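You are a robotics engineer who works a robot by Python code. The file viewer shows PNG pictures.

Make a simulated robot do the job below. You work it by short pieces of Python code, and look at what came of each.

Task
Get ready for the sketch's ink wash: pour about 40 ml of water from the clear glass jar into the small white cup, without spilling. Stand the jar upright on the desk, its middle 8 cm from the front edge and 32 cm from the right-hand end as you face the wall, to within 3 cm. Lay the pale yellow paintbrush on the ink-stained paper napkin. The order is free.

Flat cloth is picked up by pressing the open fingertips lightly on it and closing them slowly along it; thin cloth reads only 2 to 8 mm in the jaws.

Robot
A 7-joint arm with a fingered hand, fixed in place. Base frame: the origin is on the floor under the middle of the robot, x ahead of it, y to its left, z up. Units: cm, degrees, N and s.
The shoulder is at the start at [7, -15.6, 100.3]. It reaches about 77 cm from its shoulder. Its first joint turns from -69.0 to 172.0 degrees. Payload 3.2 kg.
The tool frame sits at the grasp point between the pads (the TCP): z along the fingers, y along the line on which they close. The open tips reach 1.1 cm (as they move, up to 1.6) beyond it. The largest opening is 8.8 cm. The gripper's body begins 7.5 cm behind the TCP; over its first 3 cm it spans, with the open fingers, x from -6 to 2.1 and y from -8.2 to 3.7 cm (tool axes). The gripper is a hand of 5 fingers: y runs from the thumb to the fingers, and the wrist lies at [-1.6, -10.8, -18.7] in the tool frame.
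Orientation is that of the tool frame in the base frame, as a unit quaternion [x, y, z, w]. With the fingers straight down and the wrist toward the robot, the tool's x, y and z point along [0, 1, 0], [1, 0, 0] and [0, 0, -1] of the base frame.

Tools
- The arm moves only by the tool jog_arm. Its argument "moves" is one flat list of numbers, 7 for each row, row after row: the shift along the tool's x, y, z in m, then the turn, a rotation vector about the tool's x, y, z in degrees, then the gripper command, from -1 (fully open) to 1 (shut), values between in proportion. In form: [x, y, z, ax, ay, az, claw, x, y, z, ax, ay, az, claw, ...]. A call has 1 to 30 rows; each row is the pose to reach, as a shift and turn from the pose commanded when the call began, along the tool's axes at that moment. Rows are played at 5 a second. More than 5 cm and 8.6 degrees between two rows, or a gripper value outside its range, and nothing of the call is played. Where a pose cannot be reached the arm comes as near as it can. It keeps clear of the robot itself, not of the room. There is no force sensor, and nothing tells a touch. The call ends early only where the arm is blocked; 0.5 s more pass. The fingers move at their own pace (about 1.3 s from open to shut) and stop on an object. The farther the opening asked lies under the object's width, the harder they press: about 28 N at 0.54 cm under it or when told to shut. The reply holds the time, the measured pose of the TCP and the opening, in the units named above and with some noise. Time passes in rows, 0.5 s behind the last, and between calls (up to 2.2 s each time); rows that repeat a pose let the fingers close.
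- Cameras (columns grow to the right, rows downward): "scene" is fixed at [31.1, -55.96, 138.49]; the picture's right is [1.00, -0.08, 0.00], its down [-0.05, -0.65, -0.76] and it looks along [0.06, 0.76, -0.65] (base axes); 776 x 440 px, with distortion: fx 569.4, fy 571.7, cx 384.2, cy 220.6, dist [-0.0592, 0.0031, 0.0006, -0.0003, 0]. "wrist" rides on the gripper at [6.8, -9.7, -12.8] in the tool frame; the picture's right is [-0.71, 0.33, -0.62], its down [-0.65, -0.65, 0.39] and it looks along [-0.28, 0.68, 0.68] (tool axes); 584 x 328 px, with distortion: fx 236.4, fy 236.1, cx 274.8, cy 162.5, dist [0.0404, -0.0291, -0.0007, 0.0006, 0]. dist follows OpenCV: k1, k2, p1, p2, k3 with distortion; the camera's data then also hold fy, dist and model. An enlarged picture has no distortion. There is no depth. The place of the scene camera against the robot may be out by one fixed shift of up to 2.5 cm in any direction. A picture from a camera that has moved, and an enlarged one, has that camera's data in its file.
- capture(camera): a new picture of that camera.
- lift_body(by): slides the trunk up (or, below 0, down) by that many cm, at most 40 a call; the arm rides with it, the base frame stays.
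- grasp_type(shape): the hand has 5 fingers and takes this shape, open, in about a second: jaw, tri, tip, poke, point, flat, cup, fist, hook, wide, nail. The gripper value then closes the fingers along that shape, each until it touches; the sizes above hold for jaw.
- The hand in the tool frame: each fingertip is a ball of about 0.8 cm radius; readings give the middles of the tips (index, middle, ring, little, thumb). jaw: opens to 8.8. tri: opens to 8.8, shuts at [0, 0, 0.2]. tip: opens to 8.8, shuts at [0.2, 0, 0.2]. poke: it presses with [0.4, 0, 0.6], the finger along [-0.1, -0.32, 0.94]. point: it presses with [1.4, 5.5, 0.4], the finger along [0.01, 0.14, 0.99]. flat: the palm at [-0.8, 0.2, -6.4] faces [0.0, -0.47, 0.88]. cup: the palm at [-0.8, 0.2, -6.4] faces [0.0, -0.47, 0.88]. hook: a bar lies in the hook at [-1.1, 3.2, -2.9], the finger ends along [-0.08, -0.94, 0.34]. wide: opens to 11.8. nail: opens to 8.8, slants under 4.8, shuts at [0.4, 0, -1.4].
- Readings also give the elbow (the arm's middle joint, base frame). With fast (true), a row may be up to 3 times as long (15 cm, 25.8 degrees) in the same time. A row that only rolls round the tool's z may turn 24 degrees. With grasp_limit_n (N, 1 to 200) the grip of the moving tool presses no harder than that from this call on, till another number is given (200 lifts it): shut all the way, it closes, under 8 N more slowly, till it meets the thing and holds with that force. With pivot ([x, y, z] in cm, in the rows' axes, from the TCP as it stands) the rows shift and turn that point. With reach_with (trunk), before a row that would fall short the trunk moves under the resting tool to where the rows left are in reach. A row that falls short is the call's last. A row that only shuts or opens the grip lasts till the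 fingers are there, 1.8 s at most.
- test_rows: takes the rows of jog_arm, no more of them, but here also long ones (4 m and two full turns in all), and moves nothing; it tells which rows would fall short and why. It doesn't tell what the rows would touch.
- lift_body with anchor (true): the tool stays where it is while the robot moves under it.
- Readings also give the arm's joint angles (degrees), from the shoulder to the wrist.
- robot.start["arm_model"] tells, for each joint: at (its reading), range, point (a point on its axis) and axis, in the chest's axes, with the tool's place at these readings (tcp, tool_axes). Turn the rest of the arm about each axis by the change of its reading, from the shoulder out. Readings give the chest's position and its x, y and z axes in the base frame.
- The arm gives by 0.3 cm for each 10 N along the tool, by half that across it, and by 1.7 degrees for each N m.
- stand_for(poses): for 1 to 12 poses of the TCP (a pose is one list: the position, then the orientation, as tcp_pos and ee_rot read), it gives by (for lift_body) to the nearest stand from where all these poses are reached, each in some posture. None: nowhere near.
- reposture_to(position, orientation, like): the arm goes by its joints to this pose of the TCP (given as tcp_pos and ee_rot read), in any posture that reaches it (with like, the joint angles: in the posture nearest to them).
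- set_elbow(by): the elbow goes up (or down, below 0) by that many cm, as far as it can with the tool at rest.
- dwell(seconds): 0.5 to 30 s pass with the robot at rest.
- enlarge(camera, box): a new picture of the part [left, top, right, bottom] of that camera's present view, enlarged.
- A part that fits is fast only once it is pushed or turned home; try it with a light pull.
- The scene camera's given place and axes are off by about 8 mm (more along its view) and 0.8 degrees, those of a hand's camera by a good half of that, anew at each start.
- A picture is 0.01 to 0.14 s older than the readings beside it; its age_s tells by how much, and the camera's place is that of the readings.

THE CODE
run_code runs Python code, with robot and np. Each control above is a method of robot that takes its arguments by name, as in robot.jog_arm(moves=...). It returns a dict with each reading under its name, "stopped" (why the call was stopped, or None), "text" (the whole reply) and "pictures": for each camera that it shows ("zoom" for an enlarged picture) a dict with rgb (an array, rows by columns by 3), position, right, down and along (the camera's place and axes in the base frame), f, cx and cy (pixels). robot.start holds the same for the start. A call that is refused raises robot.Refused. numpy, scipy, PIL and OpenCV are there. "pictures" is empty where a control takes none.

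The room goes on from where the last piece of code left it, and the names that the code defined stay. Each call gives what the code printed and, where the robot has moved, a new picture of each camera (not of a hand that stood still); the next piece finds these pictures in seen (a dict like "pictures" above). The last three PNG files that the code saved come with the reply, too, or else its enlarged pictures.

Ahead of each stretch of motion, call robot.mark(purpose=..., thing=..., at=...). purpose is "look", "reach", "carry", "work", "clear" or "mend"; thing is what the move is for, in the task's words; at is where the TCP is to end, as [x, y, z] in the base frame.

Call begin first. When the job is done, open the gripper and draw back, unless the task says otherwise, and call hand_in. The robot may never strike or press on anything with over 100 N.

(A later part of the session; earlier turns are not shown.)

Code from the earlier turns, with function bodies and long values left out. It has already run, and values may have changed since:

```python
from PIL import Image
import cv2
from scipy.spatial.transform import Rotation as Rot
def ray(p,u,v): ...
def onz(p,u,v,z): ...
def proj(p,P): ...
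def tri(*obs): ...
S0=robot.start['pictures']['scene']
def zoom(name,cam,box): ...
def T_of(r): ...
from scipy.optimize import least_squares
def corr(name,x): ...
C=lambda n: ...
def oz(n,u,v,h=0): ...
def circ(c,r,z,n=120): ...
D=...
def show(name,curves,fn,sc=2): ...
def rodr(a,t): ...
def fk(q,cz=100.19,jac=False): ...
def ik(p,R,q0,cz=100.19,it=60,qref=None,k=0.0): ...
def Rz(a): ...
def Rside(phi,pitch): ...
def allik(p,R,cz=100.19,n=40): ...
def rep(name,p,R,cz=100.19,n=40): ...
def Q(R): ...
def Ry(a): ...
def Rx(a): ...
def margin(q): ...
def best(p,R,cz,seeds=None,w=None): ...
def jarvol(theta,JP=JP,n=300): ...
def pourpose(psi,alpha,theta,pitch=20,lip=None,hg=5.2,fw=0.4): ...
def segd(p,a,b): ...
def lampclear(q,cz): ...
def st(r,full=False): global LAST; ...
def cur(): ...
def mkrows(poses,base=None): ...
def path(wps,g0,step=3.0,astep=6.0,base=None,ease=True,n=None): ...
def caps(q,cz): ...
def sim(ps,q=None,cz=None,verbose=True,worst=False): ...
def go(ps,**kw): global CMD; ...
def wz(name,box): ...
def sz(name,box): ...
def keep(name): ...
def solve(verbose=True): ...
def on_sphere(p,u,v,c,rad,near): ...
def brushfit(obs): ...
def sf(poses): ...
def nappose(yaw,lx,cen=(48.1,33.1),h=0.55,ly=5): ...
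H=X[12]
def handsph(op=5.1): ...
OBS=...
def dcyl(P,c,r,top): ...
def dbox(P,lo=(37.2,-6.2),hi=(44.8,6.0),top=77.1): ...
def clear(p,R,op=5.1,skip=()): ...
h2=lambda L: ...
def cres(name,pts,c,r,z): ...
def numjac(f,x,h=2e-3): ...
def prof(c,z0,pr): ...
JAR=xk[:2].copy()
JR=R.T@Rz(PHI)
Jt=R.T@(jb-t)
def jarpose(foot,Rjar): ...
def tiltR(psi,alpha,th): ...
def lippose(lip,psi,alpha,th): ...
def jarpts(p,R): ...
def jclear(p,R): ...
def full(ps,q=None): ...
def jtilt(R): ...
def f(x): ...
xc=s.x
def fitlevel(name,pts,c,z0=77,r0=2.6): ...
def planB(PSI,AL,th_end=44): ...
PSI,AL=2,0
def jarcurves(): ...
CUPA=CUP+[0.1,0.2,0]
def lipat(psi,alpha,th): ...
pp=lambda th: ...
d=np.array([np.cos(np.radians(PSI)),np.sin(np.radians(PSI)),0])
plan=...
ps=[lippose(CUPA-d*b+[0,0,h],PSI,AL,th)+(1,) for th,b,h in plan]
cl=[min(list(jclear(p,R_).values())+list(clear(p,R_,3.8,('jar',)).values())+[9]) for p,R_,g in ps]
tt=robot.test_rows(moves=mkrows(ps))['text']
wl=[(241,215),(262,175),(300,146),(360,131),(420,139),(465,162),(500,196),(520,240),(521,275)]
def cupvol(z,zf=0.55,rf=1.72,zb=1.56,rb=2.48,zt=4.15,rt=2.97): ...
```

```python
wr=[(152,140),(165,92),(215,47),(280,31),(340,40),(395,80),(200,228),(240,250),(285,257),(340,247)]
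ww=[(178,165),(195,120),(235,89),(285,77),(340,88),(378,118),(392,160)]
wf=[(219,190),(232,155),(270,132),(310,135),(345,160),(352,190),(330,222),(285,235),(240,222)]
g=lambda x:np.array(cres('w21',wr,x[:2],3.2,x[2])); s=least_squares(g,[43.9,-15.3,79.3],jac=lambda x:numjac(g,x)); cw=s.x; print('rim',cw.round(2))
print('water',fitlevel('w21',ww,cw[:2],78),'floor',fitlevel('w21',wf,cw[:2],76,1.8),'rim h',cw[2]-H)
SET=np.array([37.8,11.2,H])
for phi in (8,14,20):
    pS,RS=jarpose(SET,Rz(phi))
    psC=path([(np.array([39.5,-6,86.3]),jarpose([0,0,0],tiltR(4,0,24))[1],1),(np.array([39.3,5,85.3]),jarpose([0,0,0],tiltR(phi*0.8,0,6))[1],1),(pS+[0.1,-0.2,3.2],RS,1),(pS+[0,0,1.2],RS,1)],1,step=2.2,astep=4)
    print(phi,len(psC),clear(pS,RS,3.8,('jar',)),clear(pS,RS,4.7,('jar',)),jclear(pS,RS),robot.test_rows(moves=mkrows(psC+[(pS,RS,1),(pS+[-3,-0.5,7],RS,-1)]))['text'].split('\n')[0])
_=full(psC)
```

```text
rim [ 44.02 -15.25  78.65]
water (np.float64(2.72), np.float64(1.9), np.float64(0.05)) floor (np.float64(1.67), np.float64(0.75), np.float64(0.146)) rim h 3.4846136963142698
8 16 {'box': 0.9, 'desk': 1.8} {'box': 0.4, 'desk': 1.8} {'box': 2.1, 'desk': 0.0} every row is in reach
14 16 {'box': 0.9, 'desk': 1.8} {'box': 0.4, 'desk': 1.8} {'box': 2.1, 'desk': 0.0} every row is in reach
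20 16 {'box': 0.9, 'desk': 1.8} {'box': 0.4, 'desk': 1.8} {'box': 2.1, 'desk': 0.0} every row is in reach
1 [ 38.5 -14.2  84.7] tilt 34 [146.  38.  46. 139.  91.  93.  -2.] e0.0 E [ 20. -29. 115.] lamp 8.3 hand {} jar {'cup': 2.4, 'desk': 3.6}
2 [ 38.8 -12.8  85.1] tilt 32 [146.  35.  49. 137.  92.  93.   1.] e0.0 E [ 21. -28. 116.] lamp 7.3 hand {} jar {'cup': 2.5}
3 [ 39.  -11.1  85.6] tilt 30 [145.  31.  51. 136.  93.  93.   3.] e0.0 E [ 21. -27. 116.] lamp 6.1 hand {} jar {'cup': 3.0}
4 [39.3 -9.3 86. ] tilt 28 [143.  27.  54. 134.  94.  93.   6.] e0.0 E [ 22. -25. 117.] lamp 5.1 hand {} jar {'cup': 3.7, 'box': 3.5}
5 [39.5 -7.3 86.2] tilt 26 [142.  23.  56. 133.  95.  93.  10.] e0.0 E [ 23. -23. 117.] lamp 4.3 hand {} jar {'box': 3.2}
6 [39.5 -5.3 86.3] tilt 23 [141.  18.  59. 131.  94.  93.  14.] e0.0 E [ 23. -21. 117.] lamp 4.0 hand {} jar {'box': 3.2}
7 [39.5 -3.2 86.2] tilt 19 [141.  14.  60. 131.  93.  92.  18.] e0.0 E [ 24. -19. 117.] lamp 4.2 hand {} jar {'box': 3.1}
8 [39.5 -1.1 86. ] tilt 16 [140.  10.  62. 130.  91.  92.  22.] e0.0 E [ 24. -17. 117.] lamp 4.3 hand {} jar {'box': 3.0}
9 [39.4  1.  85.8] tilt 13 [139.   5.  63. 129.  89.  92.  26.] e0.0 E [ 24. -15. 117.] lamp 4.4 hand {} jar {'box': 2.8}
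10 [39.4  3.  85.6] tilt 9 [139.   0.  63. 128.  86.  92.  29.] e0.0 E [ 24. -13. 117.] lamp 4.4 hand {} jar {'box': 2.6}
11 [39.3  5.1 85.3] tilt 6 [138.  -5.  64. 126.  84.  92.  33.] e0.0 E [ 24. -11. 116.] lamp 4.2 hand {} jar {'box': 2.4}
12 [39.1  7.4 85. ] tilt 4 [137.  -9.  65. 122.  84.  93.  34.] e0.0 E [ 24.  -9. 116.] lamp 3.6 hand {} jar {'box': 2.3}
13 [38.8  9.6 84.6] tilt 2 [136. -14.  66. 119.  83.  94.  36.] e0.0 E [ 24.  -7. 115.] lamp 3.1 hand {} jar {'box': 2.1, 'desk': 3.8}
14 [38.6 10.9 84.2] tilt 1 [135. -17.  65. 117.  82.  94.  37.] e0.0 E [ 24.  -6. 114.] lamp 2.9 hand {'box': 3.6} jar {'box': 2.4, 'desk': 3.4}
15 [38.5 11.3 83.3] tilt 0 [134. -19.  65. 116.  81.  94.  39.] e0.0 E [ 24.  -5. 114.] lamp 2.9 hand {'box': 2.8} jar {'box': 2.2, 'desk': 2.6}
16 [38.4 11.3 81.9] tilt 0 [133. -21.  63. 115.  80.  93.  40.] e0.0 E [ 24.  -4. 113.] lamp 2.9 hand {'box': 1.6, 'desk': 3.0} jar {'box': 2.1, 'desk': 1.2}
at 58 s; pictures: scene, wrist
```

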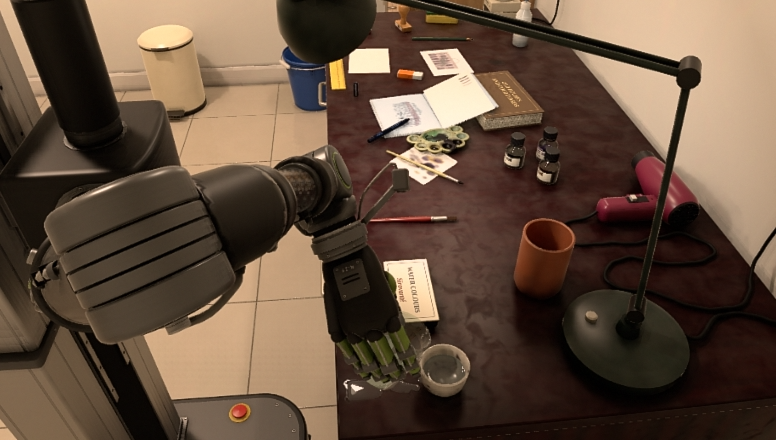

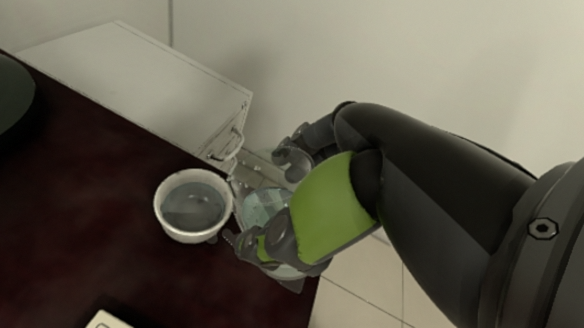

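```python
PHS=22
pS,RS=jarpose(SET,Rz(PHS))
robot.mark(purpose='carry',thing='clear glass jar',at=[round(float(v),1) for v in pS])
psC=path([(np.array([39.6,-6,86.3]),jarpose([0,0,0],tiltR(6,0,22))[1],1),(np.array([39.3,5,85.2]),jarpose([0,0,0],tiltR(19,0,3))[1],1)],1,step=2.2,astep=4)
_=full(psC); tt=robot.test_rows(moves=mkrows(psC))['text']; print(tt)
if tt.startswith('every'): r=go(psC); print(r['fingertips'])
keep('W22'); sz('s22',[330,325,490,420])
```

```text
1 [ 38.5 -14.2  84.7] tilt 33 [147.  38.  46. 139.  91.  93.  -2.] e0.0 E [ 20. -29. 115.] lamp 8.4 hand {} jar {'cup': 2.3, 'desk': 3.6}
2 [ 38.8 -12.6  85.2] tilt 31 [146.  35.  49. 138.  91.  92.   1.] e0.0 E [ 21. -28. 116.] lamp 7.3 hand {} jar {'cup': 2.5}
3 [ 39.2 -10.8  85.6] tilt 29 [145.  31.  52. 137.  92.  92.   4.] e0.0 E [ 21. -26. 116.] lamp 6.2 hand {} jar {'cup': 2.9, 'box': 3.9}
4 [39.4 -8.8 86.1] tilt 26 [144.  27.  54. 135.  92.  92.   8.] e0.0 E [ 22. -25. 117.] lamp 5.3 hand {} jar {'cup': 3.7, 'box': 3.3}
5 [39.6 -6.7 86.3] tilt 23 [143.  22.  57. 134.  92.  92.  12.] e0.0 E [ 23. -23. 117.] lamp 4.8 hand {} jar {'box': 3.2}
6 [39.6 -4.7 86.3] tilt 20 [142.  18.  59. 133.  91.  92.  16.] e0.0 E [ 23. -21. 117.] lamp 4.8 hand {} jar {'box': 3.2}
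7 [39.6 -2.6 86.3] tilt 16 [141.  14.  60. 133.  89.  92.  20.] e0.0 E [ 24. -19. 117.] lamp 5.0 hand {} jar {'box': 3.2}
8 [39.6 -0.7 86.2] tilt 13 [140.   9.  61. 132.  87.  91.  24.] e0.0 E [ 24. -17. 117.] lamp 4.9 hand {} jar {'box': 3.1}
9 [39.5  1.1 86. ] tilt 10 [140.   5.  62. 132.  85.  91.  27.] e0.0 E [ 24. -15. 117.] lamp 4.9 hand {} jar {'box': 3.0}
10 [39.5  2.7 85.8] tilt 7 [139.   2.  63. 131.  83.  91.  31.] e0.0 E [ 24. -14. 117.] lamp 5.2 hand {} jar {'box': 2.9}
11 [39.4  4.  85.5] tilt 5 [139.  -2.  63. 130.  81.  92.  33.] e0.0 E [ 24. -12. 117.] lamp 5.2 hand {} jar {'box': 2.6}
12 [39.3  5.  85.2] tilt 3 [138.  -4.  63. 129.  79.  92.  36.] e0.0 E [ 24. -11. 116.] lamp 5.1 hand {} jar {'box': 2.4}
every row is in reach
fingertips at the last pose, as now bent (base frame): [[41.2, 1.5, 85.8], [40.3, 1.4, 84.1], [39.0, 1.2, 82.8], [37.0, 0.6, 82.4], [38.5, 8.3, 85.0]]
{'t': 61.9, 'tcp_pos': [39.4, 5.13, 85.18], 'ee_rot': [0.878, 0.151, 0.448, -0.075], 'width': 5.71, 'joint angles': [138.6, -4.4, 62.8, 128.9, 79.7, 91.7, 35.2], 'elbow': [24.29, -11.15, 116.44], 'stopped': None} chest 98.71
[[0.88, 4.06, 0.04], [-0.99, 3.71, 0.44], [-2.87, 3.5, 0.1], [-4.4, 3.39, -1.38], [-0.04, -3.49, 0.31]]
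s22 {'position': array([ 31.1 , -55.96, 138.49]), 'right': array([ 0.9965, -0.084 ,  0.    ]), 'down': array([-0.0545, -0.6465, -0.7609]), 'along': array([ 0.064 ,  0.7583, -0.6488]), 'f': 2618.5, 'cx': 267.7, 'cy': -479.1, 'age_s': 0.066, 'rgb': (443, 776, 3)}
at 62 s; pictures: scene, wrist, s22.png
```

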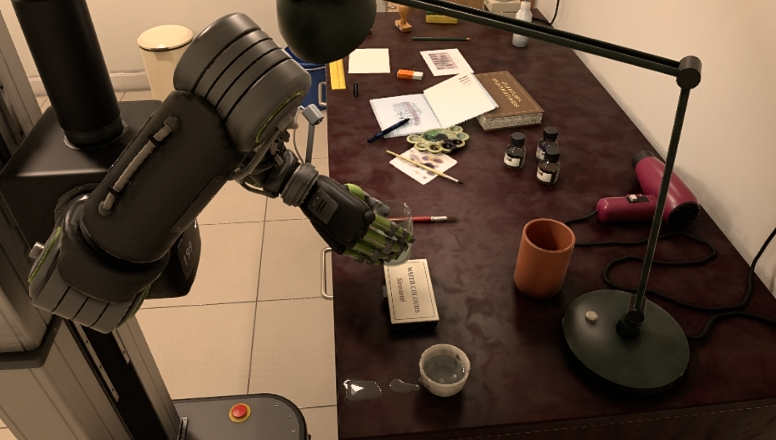

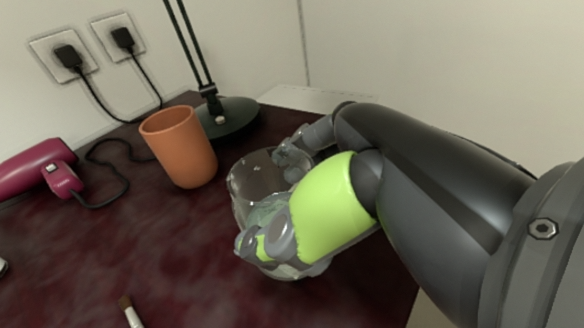

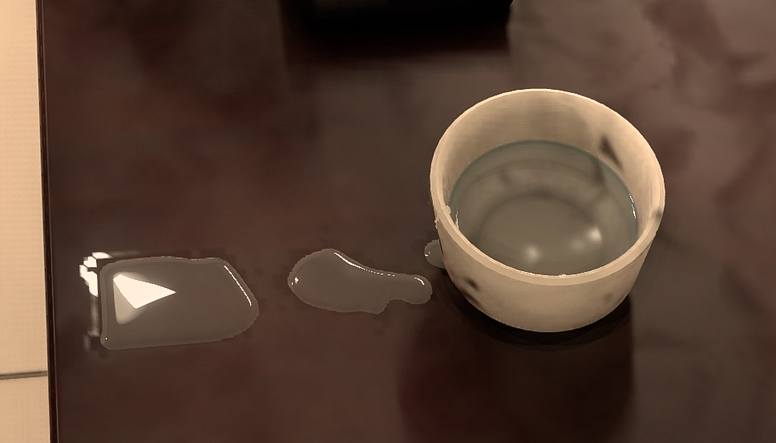

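```python
wz('w23',[205,130,335,295]); sz('s23',[360,185,440,275])
t,R=cur(); foot=t+R@Jt; Rjar=R@JR
cv=jarcurves()+[circ((foot+Rjar@[0,0,3.0])[:2],2.85,foot[2]+3.0)]
show('w23',cv,'o1.png',3); show('s23',cv,'o2.png')
def area(name,pts):
    P=np.array([onz(C(name),u,v,H)[:2] for u,v in pts],np.float32); return round(cv2.contourArea(P),1),P.mean(0).round(1)
print(area('s22',[(102,266),(150,257),(222,259),(258,305),(245,330),(210,343),(103,349)]),area('s22',[(289,280),(305,256),(332,249),(365,268),(425,276),(431,297),(392,301),(375,313),(305,304)]))
```

```text
w23 {'position': array([30.15, 12.07, 98.16]), 'right': array([-0.7592, -0.6184, -0.2031]), 'down': array([-0.2799,  0.5919, -0.7558]), 'along': array([ 0.5876, -0.5169, -0.6225]), 'f': 471.8, 'cx': 301.5, 'cy': 64.7, 'age_s': 0.033, 'rgb': (327, 584, 3)}
s23 {'position': array([ 31.1 , -55.96, 138.49]), 'right': array([ 0.9965, -0.084 ,  0.    ]), 'down': array([-0.0545, -0.6465, -0.7609]), 'along': array([ 0.064 ,  0.7583, -0.6488]), 'f': 2810.2, 'cx': 309.9, 'cy': 174.9, 'age_s': 0.066, 'rgb': (443, 776, 3)}
tilt 3.0 lip [41.34  5.92 87.76] cup [ 43.77 -15.22  79.29]
(10.7, array([ 33.8, -15.4], dtype=float32)) (5.0, array([ 38.7, -15.2], dtype=float32))
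at 62 s; pictures: s23.png, o1.png, o2.png
```

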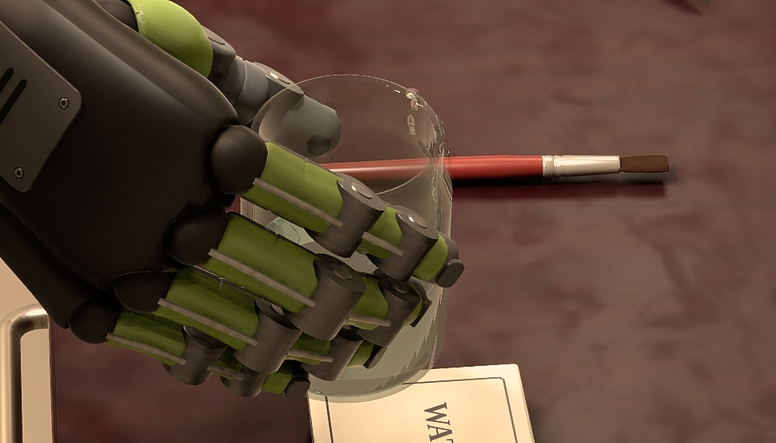

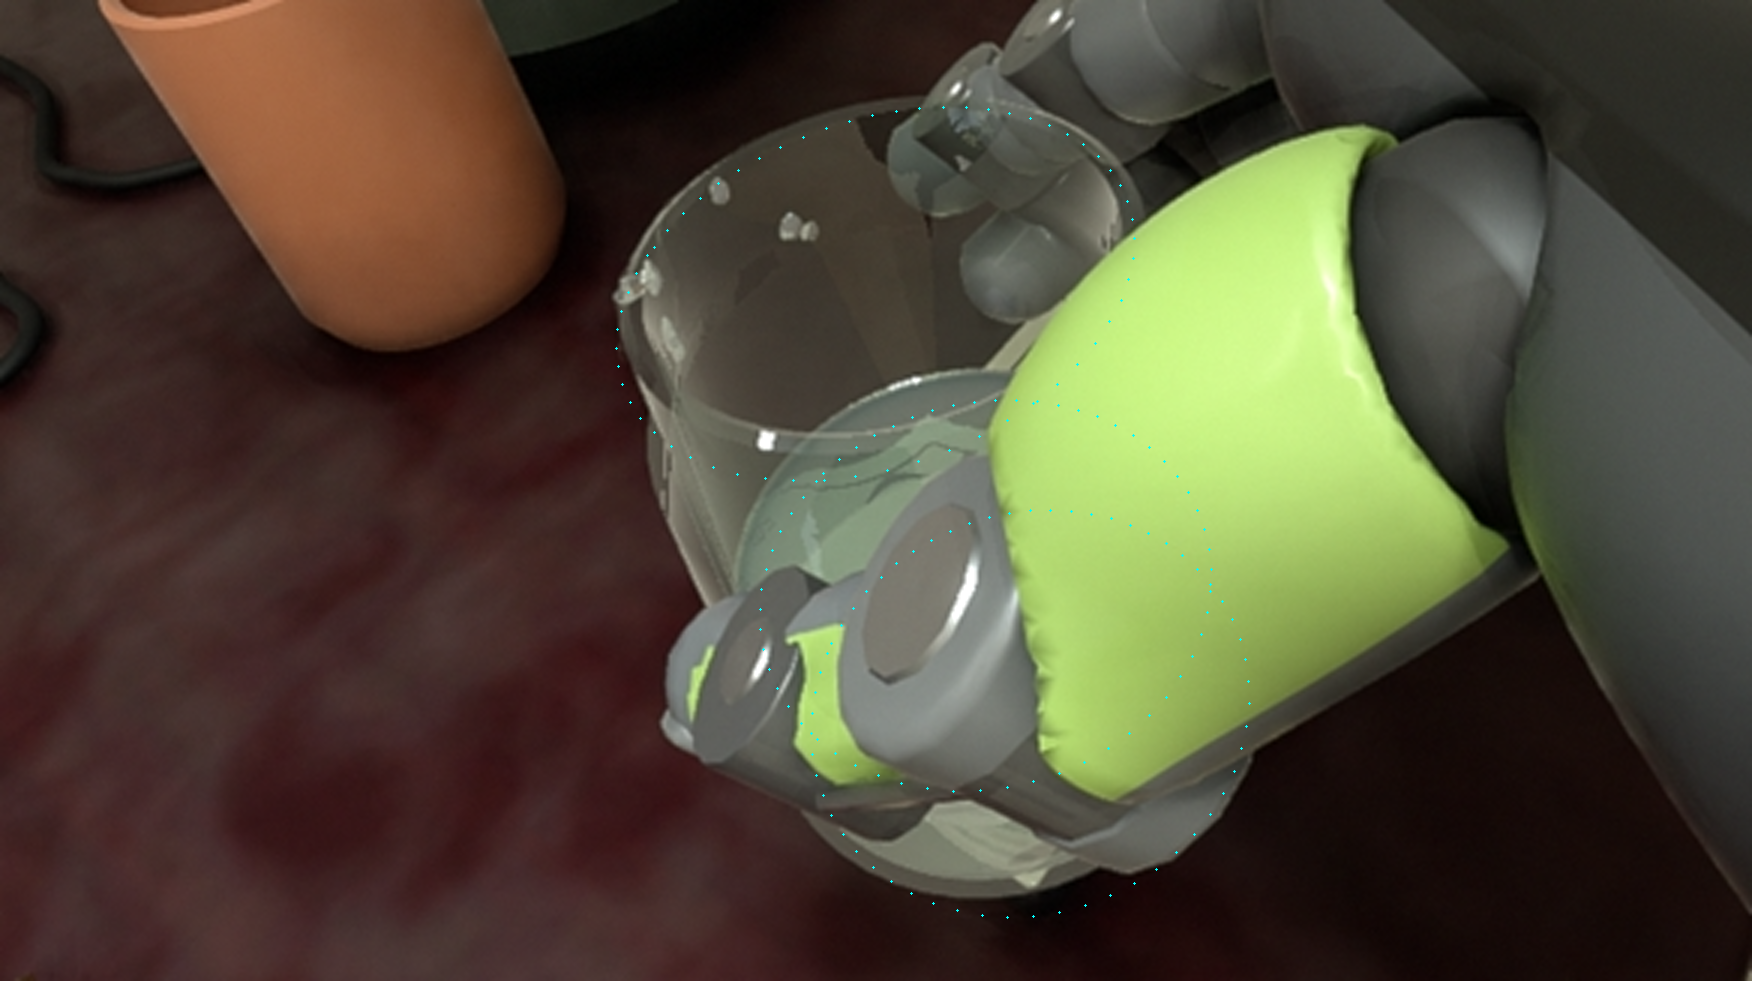

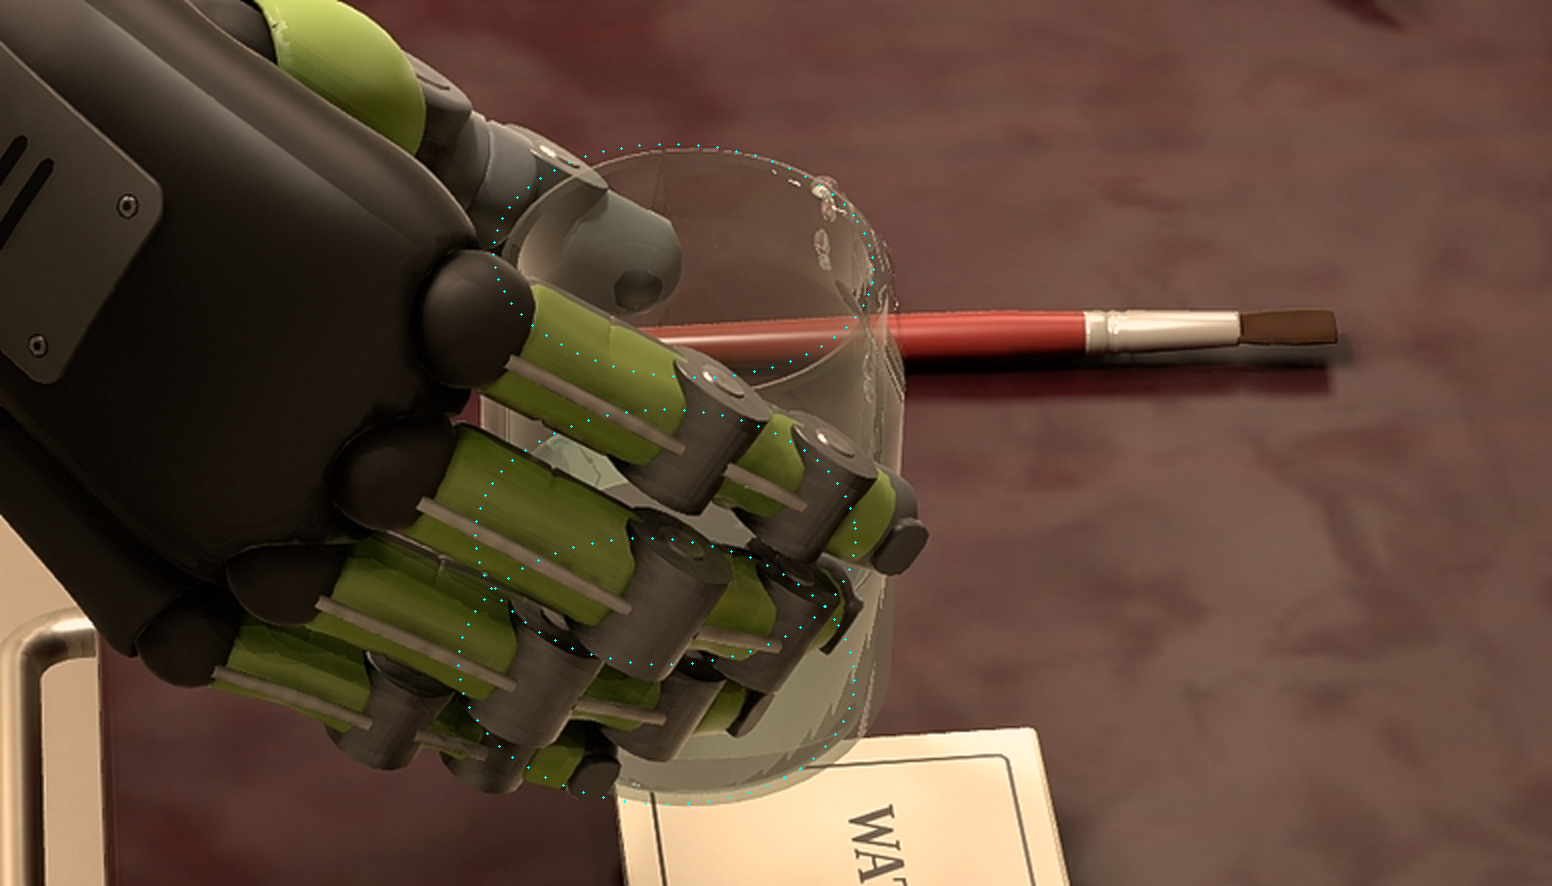

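```python
h3=lambda L:[((a+.5)/3-.5,(b+.5)/3-.5) for a,b in L]
OB=[('w23',h3([(617,310),(640,235),(720,160),(830,110),(920,95),(1050,110),(1125,165)]),2.74,8.25),
    ('w23',h3([(805,815),(860,868),(930,893),(1000,898),(1070,880)]),3.03,0.3),
    ('s23',h2([(503,250),(560,180),(620,155),(690,148),(780,165),(850,205),(890,265)]),2.74,8.25),
    ('s23',h2([(625,797),(690,805),(770,795),(840,762),(880,715)]),3.03,0.3)]
def cres3(name,pts,P):
    p=C(name); q=proj(p,P); d=np.linalg.norm(P.mean(0)-p['position'])/p['f']
    return [-cv2.pointPolygonTest(q.astype(np.float32).reshape(-1,1,2),(float(a[0]),float(a[1])),True)*d for a in pts]
def jp(x):
    Rj_=Rot.from_rotvec([x[3],x[4],0],degrees=True).as_matrix()@Rjar; c=foot+Rjar@[0,0,5]+x[:3]; return c-Rj_@[0,0,5],Rj_
def f(x):
    ft,Rj_=jp(x); r=[]
    for n,pts,r_,z_ in OB: r+=cres3(n,pts,circ([0,0],r_,z_,361)@Rj_.T+ft+(x[5:8] if n[0]=='s' else 0))
    return np.r_[np.array(r)/0.04,x[:3]/0.3,x[3:5]/3,x[5:8]/0.2]
s=least_squares(f,np.zeros(8),jac=lambda x:numjac(f,x,5e-3)); xf=s.x; print(xf.round(2),np.abs(s.fun).max())
ft,Rj_=jp(xf); print('foot',ft,'axis',Rj_[:,2],np.degrees(np.arccos(Rj_[2,2])))
wp=h3([(735,570),(765,490),(830,415),(900,380),(990,368)])
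for z_ in (3.0,3.1,3.2,3.3):
    c=ft+Rj_@[0,0,z_]; print(z_,np.round(cres3('w23',wp,circ(c,2.85,c[2],361)),2),'left the jar',round((4.66-z_)*np.pi*2.85**2,1))
```

```text
[ 0.22 -0.07  0.11  2.62 -3.25  0.07 -0.15 -0.04] 2.0959028207185115
foot [39.00098419  5.04777906 79.75569352] axis [-0.0090764  -0.02498197  0.9996467 ] 1.5230832210848448
3.0 [0.08 0.13 0.25 0.27 0.25] left the jar 42.4
3.1 [0.04 0.07 0.19 0.21 0.19] left the jar 39.8
3.2 [0.01 0.02 0.12 0.14 0.12] left the jar 37.3
3.3 [-0.03 -0.03  0.06  0.08  0.06] left the jar 34.7
at 62 s; pictures: none, as the robot has not moved
```

```python
t,R=cur(); JR=R.T@Rj_; Jt=R.T@(ft-t)
SET=np.array([37.85,11.15,H]); pS,RS=jarpose(SET,Rz(PHS))
robot.mark(purpose='carry',thing='clear glass jar',at=[round(float(v),1) for v in pS])
ps=path([(pS+[0.3,-1.5,3.9],RS,1),(pS+[0,0,2.3],RS,1),(pS+[0,0,0.8],RS,1)],1,step=1.6)+[(pS+[0,0,0.35],RS,1),(pS+[0,0,0.05],RS,1),(pS+[0,0,-0.12],RS,1)]
_=full(ps); tt=robot.test_rows(moves=mkrows(ps))['text']; print(tt)
if tt.startswith('every') and min(lampclear(ik(p,R_,LAST['joint angles'],98.7)[0],98.7) for p,R_,g in ps)>2.5:
    r=go(ps); print(r['fingertips'],'aim',ps[-1][0])
keep('W24'); wz('w24',[205,130,335,295]); sz('s24',[330,190,450,290])
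```

```text
1 [39.2  6.1 85.2] tilt 1 [138.  -6.  64. 127.  80.  92.  35.] e0.0 E [ 24. -10. 116.] lamp 4.7 hand {} jar {'box': 2.6}
2 [39.   7.4 85. ] tilt 1 [137.  -8.  65. 125.  81.  92.  34.] e0.0 E [ 24. -10. 116.] lamp 4.2 hand {} jar {'box': 2.5}
3 [38.8  8.8 84.8] tilt 0 [137. -11.  65. 122.  81.  93.  33.] e0.0 E [ 24.  -8. 115.] lamp 3.8 hand {} jar {'box': 2.3}
4 [38.6 10.  84.4] tilt 0 [136. -13.  66. 120.  81.  93.  32.] e0.0 E [ 24.  -7. 115.] lamp 3.4 hand {} jar {'box': 2.1, 'desk': 3.8}
5 [38.3 11.2 83.4] tilt 0 [134. -17.  66. 117.  81.  93.  33.] e0.0 E [ 24.  -6. 114.] lamp 3.1 hand {'box': 3.3} jar {'box': 2.2, 'desk': 2.8}
6 [38.3 11.4 82.3] tilt 0 [133. -18.  65. 116.  81.  93.  34.] e0.0 E [ 24.  -5. 113.] lamp 3.1 hand {'box': 2.3, 'desk': 3.8} jar {'box': 2.1, 'desk': 1.7}
7 [38.3 11.4 81.4] tilt 0 [132. -20.  63. 115.  80.  92.  35.] e0.0 E [ 25.  -5. 113.] lamp 3.1 hand {'box': 1.5, 'desk': 2.9} jar {'box': 2.1, 'desk': 0.8}
8 [38.3 11.4 80.9] tilt 0 [132. -20.  63. 115.  80.  92.  36.] e0.0 E [ 25.  -5. 113.] lamp 3.2 hand {'box': 1.2, 'desk': 2.4} jar {'box': 2.1, 'desk': 0.3}
9 [38.3 11.4 80.6] tilt 0 [131. -21.  62. 115.  80.  92.  36.] e0.0 E [ 25.  -4. 113.] lamp 3.2 hand {'box': 0.9, 'desk': 2.1} jar {'box': 2.1, 'desk': 0.0}
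10 [38.3 11.4 80.5] tilt 0 [131. -21.  62. 115.  80.  92.  37.] e0.0 E [ 25.  -4. 112.] lamp 3.2 hand {'box': 0.8, 'desk': 1.9} jar {'box': 2.1, 'desk': -0.1}
every row is in reach
fingertips at the last pose, as now bent (base frame): [[40.3, 7.8, 81.1], [39.4, 7.7, 79.5], [38.1, 7.4, 78.2], [36.1, 6.7, 77.8], [37.2, 14.5, 80.2]]
{'t': 64.1, 'tcp_pos': [38.41, 11.35, 80.74], 'ee_rot': [0.876, 0.176, 0.443, -0.072], 'width': 5.85, 'joint angles': [124.4, -17.7, 63.5, 114.9, 74.6, 98.5, 35.2], 'elbow': [26.48, -5.27, 110.61], 'stopped': None} chest 98.66
[[0.88, 3.93, 0.07], [-0.99, 3.71, 0.44], [-2.87, 3.5, 0.1], [-4.4, 3.39, -1.38], [-0.04, -3.49, 0.31]] aim [38.28760713 11.38828528 80.46160909]
w24 {'position': array([28.82, 18.35, 93.41]), 'right': array([-0.7319, -0.6555, -0.1864]), 'down': array([-0.3027,  0.5578, -0.7728]), 'along': array([ 0.6105, -0.5092, -0.6067]), 'f': 471.8, 'cx': 301.5, 'cy': 64.7, 'age_s': 0.034, 'rgb': (327, 584, 3)}
s24 {'position': array([ 31.1 , -55.96, 138.49]), 'right': array([ 0.9965, -0.084 ,  0.    ]), 'down': array([-0.0545, -0.6465, -0.7609]), 'along': array([ 0.064 ,  0.7583, -0.6488]), 'f': 2526.7, 'cx': 362.2, 'cy': 135.3, 'age_s': 0.066, 'rgb': (443, 776, 3)}
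at 64 s; pictures: scene, wrist, w24.png, s24.png
```

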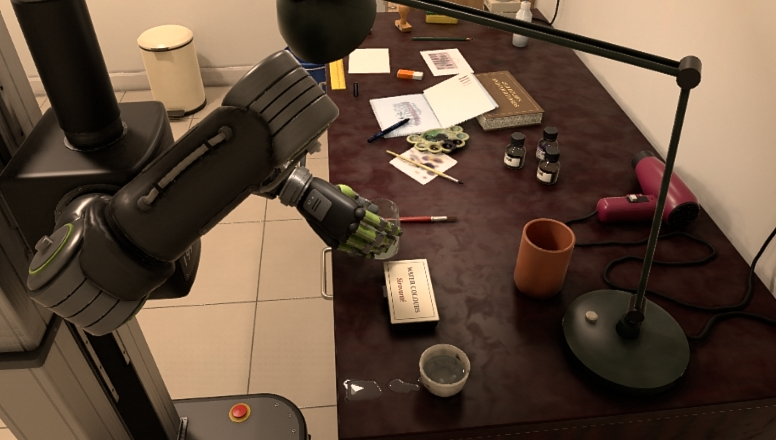

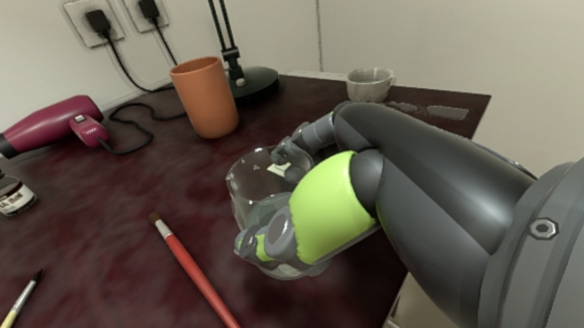

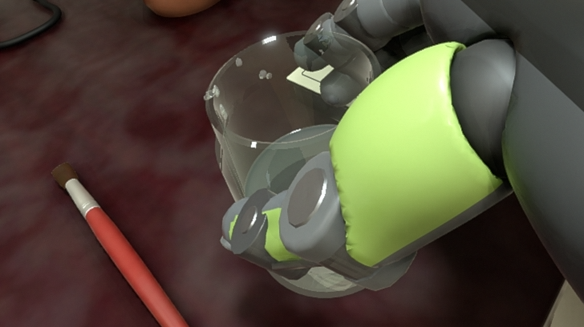

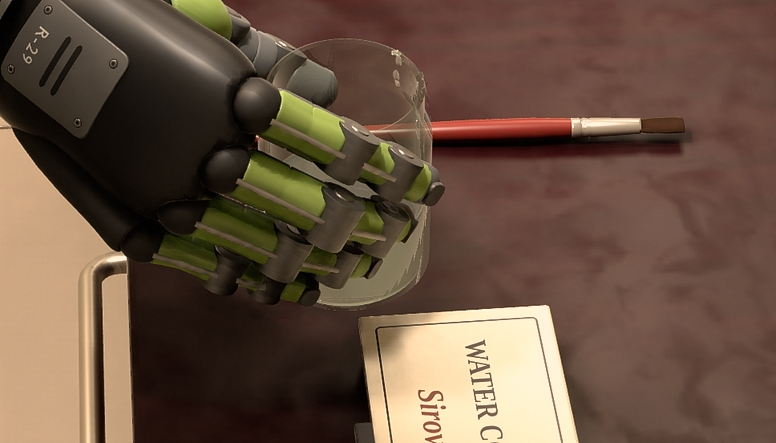

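```python
t,R=cur(); JAR2=(t+R@Jt)[:2]; OBS['jar']=(JAR2,3.1,H+8.3); print(JAR2)
fs=np.array([np.cos(np.radians(PHS)),np.sin(np.radians(PHS)),0])
opts={}
for name,W in {'a':[(t-fs*3+[0,0,2.2],R,-1),(t-fs*7+[0,0,5.0],Rz(4)@R,-1),(t-fs*8+[0,-2,7.5],Rz(8)@R@Ry(0),-1)],
               'b':[(t-fs*2.5+[0,0,2.5],R,-1),(t-fs*5+[0,-0.5,6.5],Rz(3)@R,-1),(t-fs*6+[0,-3,9],Rz(6)@R,-1)],
               'c':[(t-fs*3+[0,0,2.2],R,-1),(t-fs*6.5+[0,0,5.0],Rside(PHS+3,43),-1),(t-fs*8+[0,-2,6.5],Rside(PHS+5,52),-1)]}.items():
    ps=path(W,-0.85,step=1.9); opts[name]=ps; q=np.array(LAST['joint angles']); lc=[]
    for p,R_,g in ps: q,e=ik(p,R_,q,98.7); lc.append(round(lampclear(q,98.7),1))
    print(name,lc,[clear(p,R_).get('jar',9) for p,R_,g in ps],[clear(p,R_).get('box',9) for p,R_,g in ps],q.round(0),robot.test_rows(moves=mkrows(ps))['text'].split('\n')[0])
```

```text
[38.00553655 11.0940445 ]
a [np.float64(4.0), np.float64(4.1), np.float64(4.3), np.float64(4.8), np.float64(5.3), np.float64(6.1), np.float64(7.1), np.float64(6.8)] [1.0, 1.1, 1.7, 2.7, 9, 9, 9, 9] [1.3, 2.2, 3.5, 9, 9, 9, 9, 9] [133.  -1.  81. 141.  81. 106.  35.] would fall short: row 5, 6, 7, 8 (row 5: the arm would meet the robot's body; short by 1.0 cm and 1.0 degrees; the last pose is in reach with the trunk moved by -15.0 cm; with reach_with the robot looks for a place from which the rows are in reach)
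b [np.float64(4.0), np.float64(4.0), np.float64(4.2), np.float64(4.5), np.float64(5.0), np.float64(5.8), np.float64(4.9), np.float64(4.4)] [0.9, 1.1, 1.8, 2.6, 9, 9, 9, 9] [1.4, 2.4, 3.9, 9, 9, 9, 9, 9] [135.   3.  80. 139.  81. 105.  31.] would fall short: row 6, 7, 8 (row 6: the arm would meet the robot's body; short by 1.2 cm and 1.0 degrees; the last pose is in reach with the trunk moved by -15.0 cm; with reach_with the robot looks for a place from which the rows are in reach)
c [np.float64(4.0), np.float64(4.1), np.float64(4.4), np.float64(4.8), np.float64(5.2), np.float64(5.6), np.float64(4.7)] [1.0, 1.2, 1.9, 3.1, 9, 9, 9] [1.3, 2.4, 3.9, 9, 9, 9, 9] [129.   4.  83. 134.  91. 105.  21.] would fall short: row 6, 7 (row 6: the arm would meet the robot's body; short by 1.7 cm and 5.0 degrees; the last pose is in reach with the trunk moved by -10.0 cm; with reach_with the robot looks for a place from which the rows are in reach)
at 64 s; pictures: scene, wrist
```

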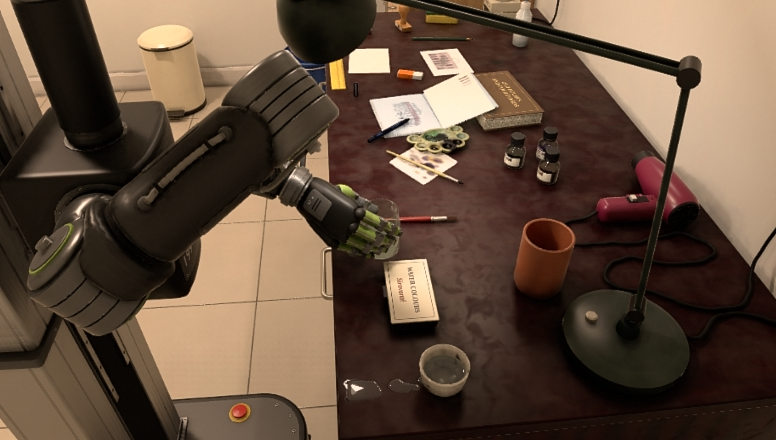

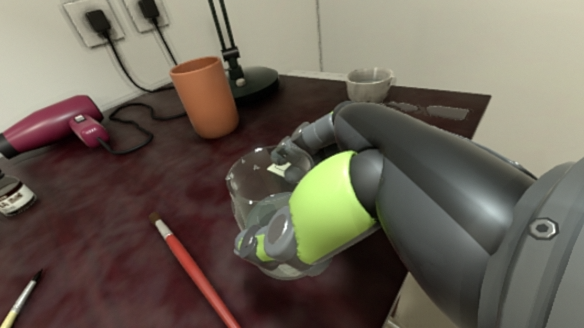

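```python
for name,W in {'d':[(t-fs*2+[0,0,2.8],R,-1),(t-fs*2.8+[0,-0.8,7.0],R,-1),(t-fs*2+[0,-7,9],Rz(-4)@R,-1)],
               'e':[(t-fs*2+[0,0,2.8],R,-1),(t-fs*2.5+[0,-0.8,7.0],R,-1),(t+[0,-9,9],Rz(-4)@R,-1)]}.items():
    ps=path(W,-0.9,step=2.0); opts[name]=ps; q=np.array(LAST['joint angles']); lc=[]
    for p,R_,g in ps: q,e=ik(p,R_,q,98.7); lc.append(float(round(lampclear(q,98.7),1)))
    print(name,lc,[clear(p,R_).get('jar',9) for p,R_,g in ps],q.round(0),robot.test_rows(moves=mkrows(ps))['text'].split('\n')[0])
```

```text
d [3.9, 3.9, 4.0, 3.9, 4.0, 4.2, 3.3, 2.6, 2.4] [0.9, 1.0, 1.6, 2.6, 3.7, 9, 9, 9, 9] [135.   5.  74. 134.  82. 106.  30.] every row is in reach
e [3.9, 3.9, 3.9, 3.9, 3.9, 4.0, 3.5, 2.6, 2.2, 2.1] [0.9, 1.0, 1.5, 2.5, 3.6, 9, 9, 9, 9, 9] [135.   9.  70. 135.  79. 103.  27.] every row is in reach
at 64 s; pictures: scene, wrist
```

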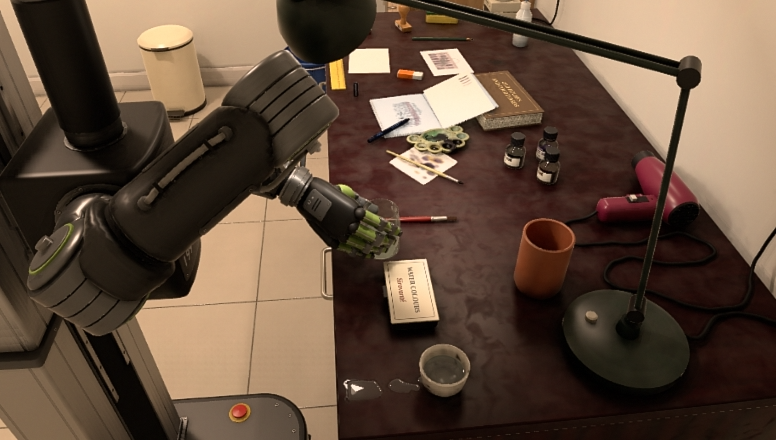

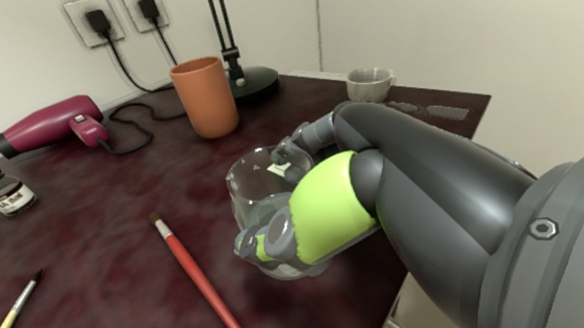

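```python
W=[(t-fs*2+[0,0,2.8],R,-1),(t-fs*2.8+[0,-0.8,6.6],R,-1),(t-fs*2+[0,-9,7.6],Rz(-4)@R,-1)]
ps=[(t,R,-0.8)]+path(W,-0.8,step=2.0)
q=np.array(LAST['joint angles']); lc=[]
for p,R_,g in ps: q,e=ik(p,R_,q,98.7); lc.append(float(round(lampclear(q,98.7),1)))
tt=robot.test_rows(moves=mkrows(ps))['text']; print(lc,[clear(p,R_).get('jar',9) for p,R_,g in ps],tt.split('\n')[0])
robot.mark(purpose='clear',thing='clear glass jar',at=[round(float(v),1) for v in ps[-1][0]])
if tt.startswith('every') and min(lc)>3:
    r=go([(t,R,-0.8)]); print(r['fingertips'])
    if r['width']>7.4: r=go(ps[1:])
keep('W25'); wz('w25',[60,150,300,328]); sz('s25',[350,185,430,275])
```

```text
[3.9, 3.9, 3.9, 4.0, 4.0, 4.2, 4.7, 4.1, 3.8, 3.8] [0.6, 0.9, 1.1, 1.7, 3.0, 3.3, 3.4, 3.6, 3.8, 9] every row is in reach
{'t': 65.7, 'tcp_pos': [38.33, 11.31, 80.32], 'ee_rot': [0.877, 0.175, 0.442, -0.072], 'width': 8.11, 'joint angles': [124.3, -17.8, 63.3, 114.9, 74.6, 98.3, 35.3], 'elbow': [26.64, -5.39, 110.5], 'stopped': None} chest 98.65
[[0.95, 4.66, -0.01], [-1.02, 4.76, 0.41], [-2.85, 4.62, -0.04], [-4.5, 4.31, -1.82], [0.03, -4.94, 0.31]]
{'t': 68.0, 'tcp_pos': [36.47, 1.55, 88.34], 'ee_rot': [0.882, 0.147, 0.443, -0.061], 'width': 8.78, 'joint angles': [141.8, 5.8, 68.4, 138.8, 83.8, 97.3, 33.3], 'elbow': [23.15, -15.66, 117.62], 'stopped': None} chest 98.86
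w25 {'position': array([ 27.66,   9.12, 101.05]), 'right': array([-0.7716, -0.6082, -0.1861]), 'down': array([-0.2723,  0.5803, -0.7675]), 'along': array([ 0.5748, -0.5417, -0.6134]), 'f': 433.8, 'cx': 466.0, 'cy': 22.8, 'age_s': 0.018, 'rgb': (327, 584, 3)}
s25 {'position': array([ 31.1 , -55.96, 138.49]), 'right': array([ 0.9965, -0.084 ,  0.    ]), 'down': array([-0.0545, -0.6465, -0.7609]), 'along': array([ 0.064 ,  0.7583, -0.6488]), 'f': 2810.2, 'cx': 359.1, 'cy': 174.9, 'age_s': 0.05, 'rgb': (443, 776, 3)}
at 68 s; pictures: scene, wrist, w25.png, s25.png
```

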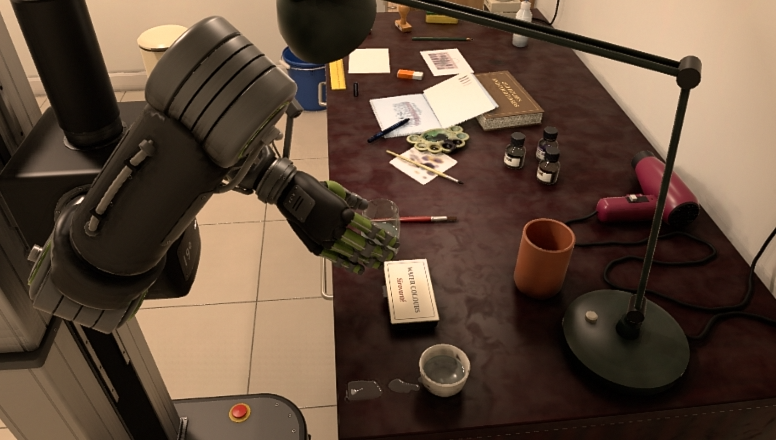

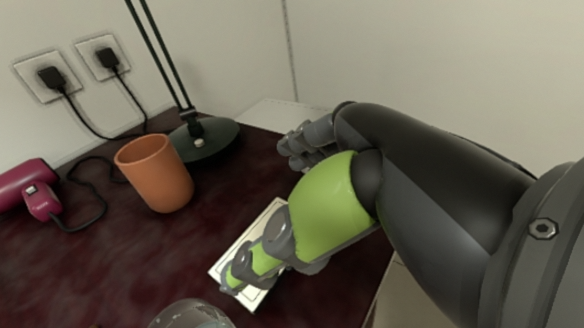

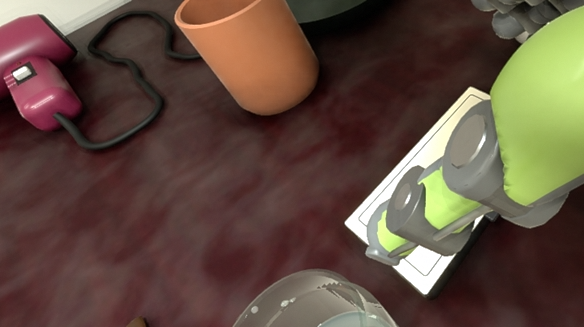

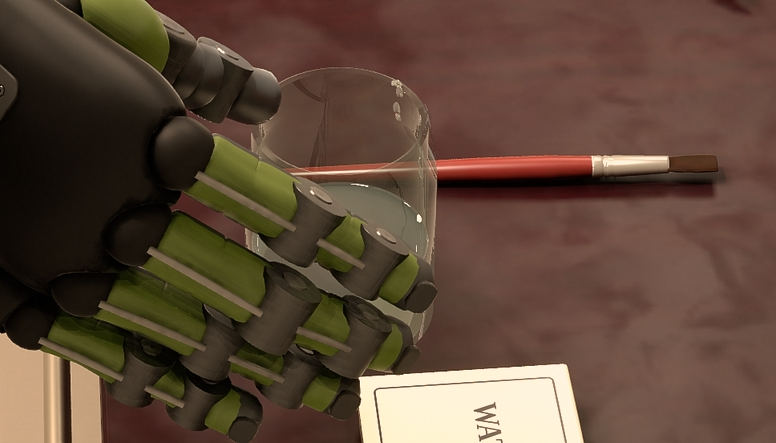

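```python
rim=[(275,85),(305,71),(340,67),(380,75),(410,93),(429,122)]
g=lambda x:np.array(cres('s25',rim,x[:2],2.74,H+8.25)); s=least_squares(g,JAR2,jac=lambda x:numjac(g,x)); jc=s.x
fe=np.mean([oz('scup',184,10)[0],oz('scup',197,430)[0],oz('snap',70,420)[0]]); re_=np.mean([oz('sdesk',32,420)[1],oz('sdesk',200,408)[1]])
print('jar',jc.round(2),'from front',round(jc[0]-fe,1),'from right',round(jc[1]-re_,1),np.abs(s.fun).max())
wp=[(325,183),(355,184),(385,192),(410,207),(424,230)]
g=lambda x:np.array(cres('s25',wp,jc,2.85,x[0])); s=least_squares(g,[78.3],jac=lambda x:numjac(g,x)); print('level',s.x-H,'left jar ml',(4.66-(s.x-H))*np.pi*2.85**2,s.fun.round(2))
sz('sfin',[360,120,490,200]); sz('sfin2',[330,325,490,420])
S=robot.capture(camera='scene')['pictures']['scene']
d=np.abs(cv2.GaussianBlur(S['rgb'],(0,0),1).astype(int)-cv2.GaussianBlur(S0['rgb'],(0,0),1).astype(int)).max(2)
Image.fromarray(np.clip(d*4,0,255).astype(np.uint8)).save('d.png')
```

```text
jar [37.89 11.  ] from front 8.0 from right 33.3 0.07699828879501448
level [3.26750005] left jar ml [35.53323764] [ 0.04  0.01 -0.02 -0.02 -0.06]
sfin {'position': array([ 31.1 , -55.96, 138.49]), 'right': array([ 0.9965, -0.084 ,  0.    ]), 'down': array([-0.0545, -0.6465, -0.7609]), 'along': array([ 0.064 ,  0.7583, -0.6488]), 'f': 3145.0, 'cx': 161.2, 'cy': 555.8, 'age_s': 0.05, 'rgb': (443, 776, 3)}
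sfin2 {'position': array([ 31.1 , -55.96, 138.49]), 'right': array([ 0.9965, -0.084 ,  0.    ]), 'down': array([-0.0545, -0.6465, -0.7609]), 'along': array([ 0.064 ,  0.7583, -0.6488]), 'f': 2618.5, 'cx': 267.7, 'cy': -479.1, 'age_s': 0.05, 'rgb': (443, 776, 3)}
at 68 s; pictures: sfin.png, sfin2.png, d.png
```

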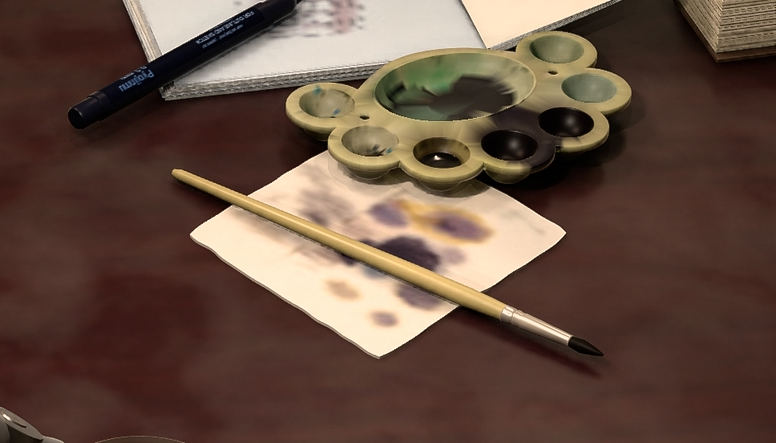

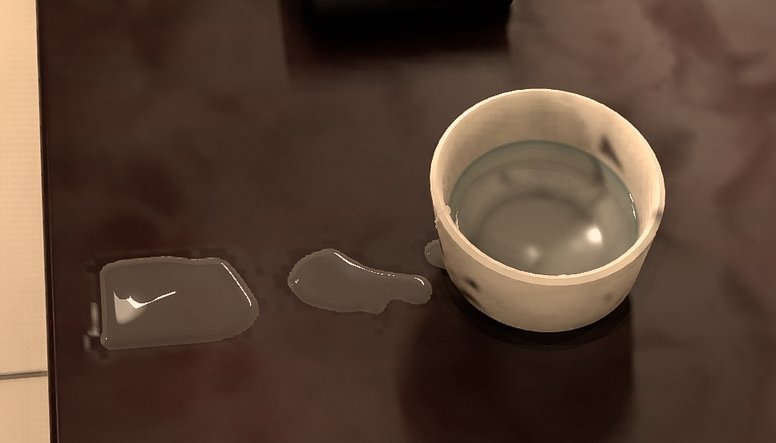

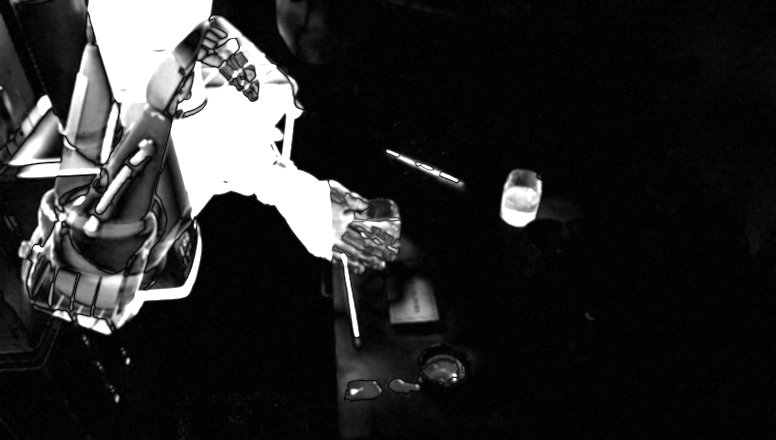

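```python
def lev(name,rim,wp,c0):
    g=lambda x:np.array(cres(name,rim,x[:2],x[2],H+8.25)); s=least_squares(lambda x:np.r_[g(x),(x[2]-2.74)*3],np.r_[c0,2.74],jac=lambda x:numjac(lambda y:np.r_[g(y),(y[2]-2.74)*3],x)); c=s.x[:2]
    g2=lambda x:np.array(cres(name,wp,c,2.85,x[0])); s2=least_squares(g2,[79.],jac=lambda x:numjac(g2,x)); return c.round(2),(s2.x[0]-H).round(2),s2.fun.round(2)
print(lev('sjar2',D['rim']['sjar2'],[(320,168),(385,155),(450,172),(496,225)],JAR))
z=sz('sj26',[360,195,410,245]); Image.fromarray((255*(z['rgb']/255.)**0.7).astype(np.uint8)).resize((1552,886),Image.LANCZOS).save('o1.png')
```

```text
(array([62.5 , 16.82]), np.float64(4.68), array([-0.02,  0.  ,  0.  ,  0.05]))
sj26 {'position': array([ 31.1 , -55.96, 138.49]), 'right': array([ 0.9965, -0.084 ,  0.    ]), 'down': array([-0.0545, -0.6465, -0.7609]), 'along': array([ 0.064 ,  0.7583, -0.6488]), 'f': 5062.1, 'cx': 380.7, 'cy': 226.4, 'age_s': 0.05, 'rgb': (443, 776, 3)}
at 68 s; pictures: sj26.png, o1.png
```

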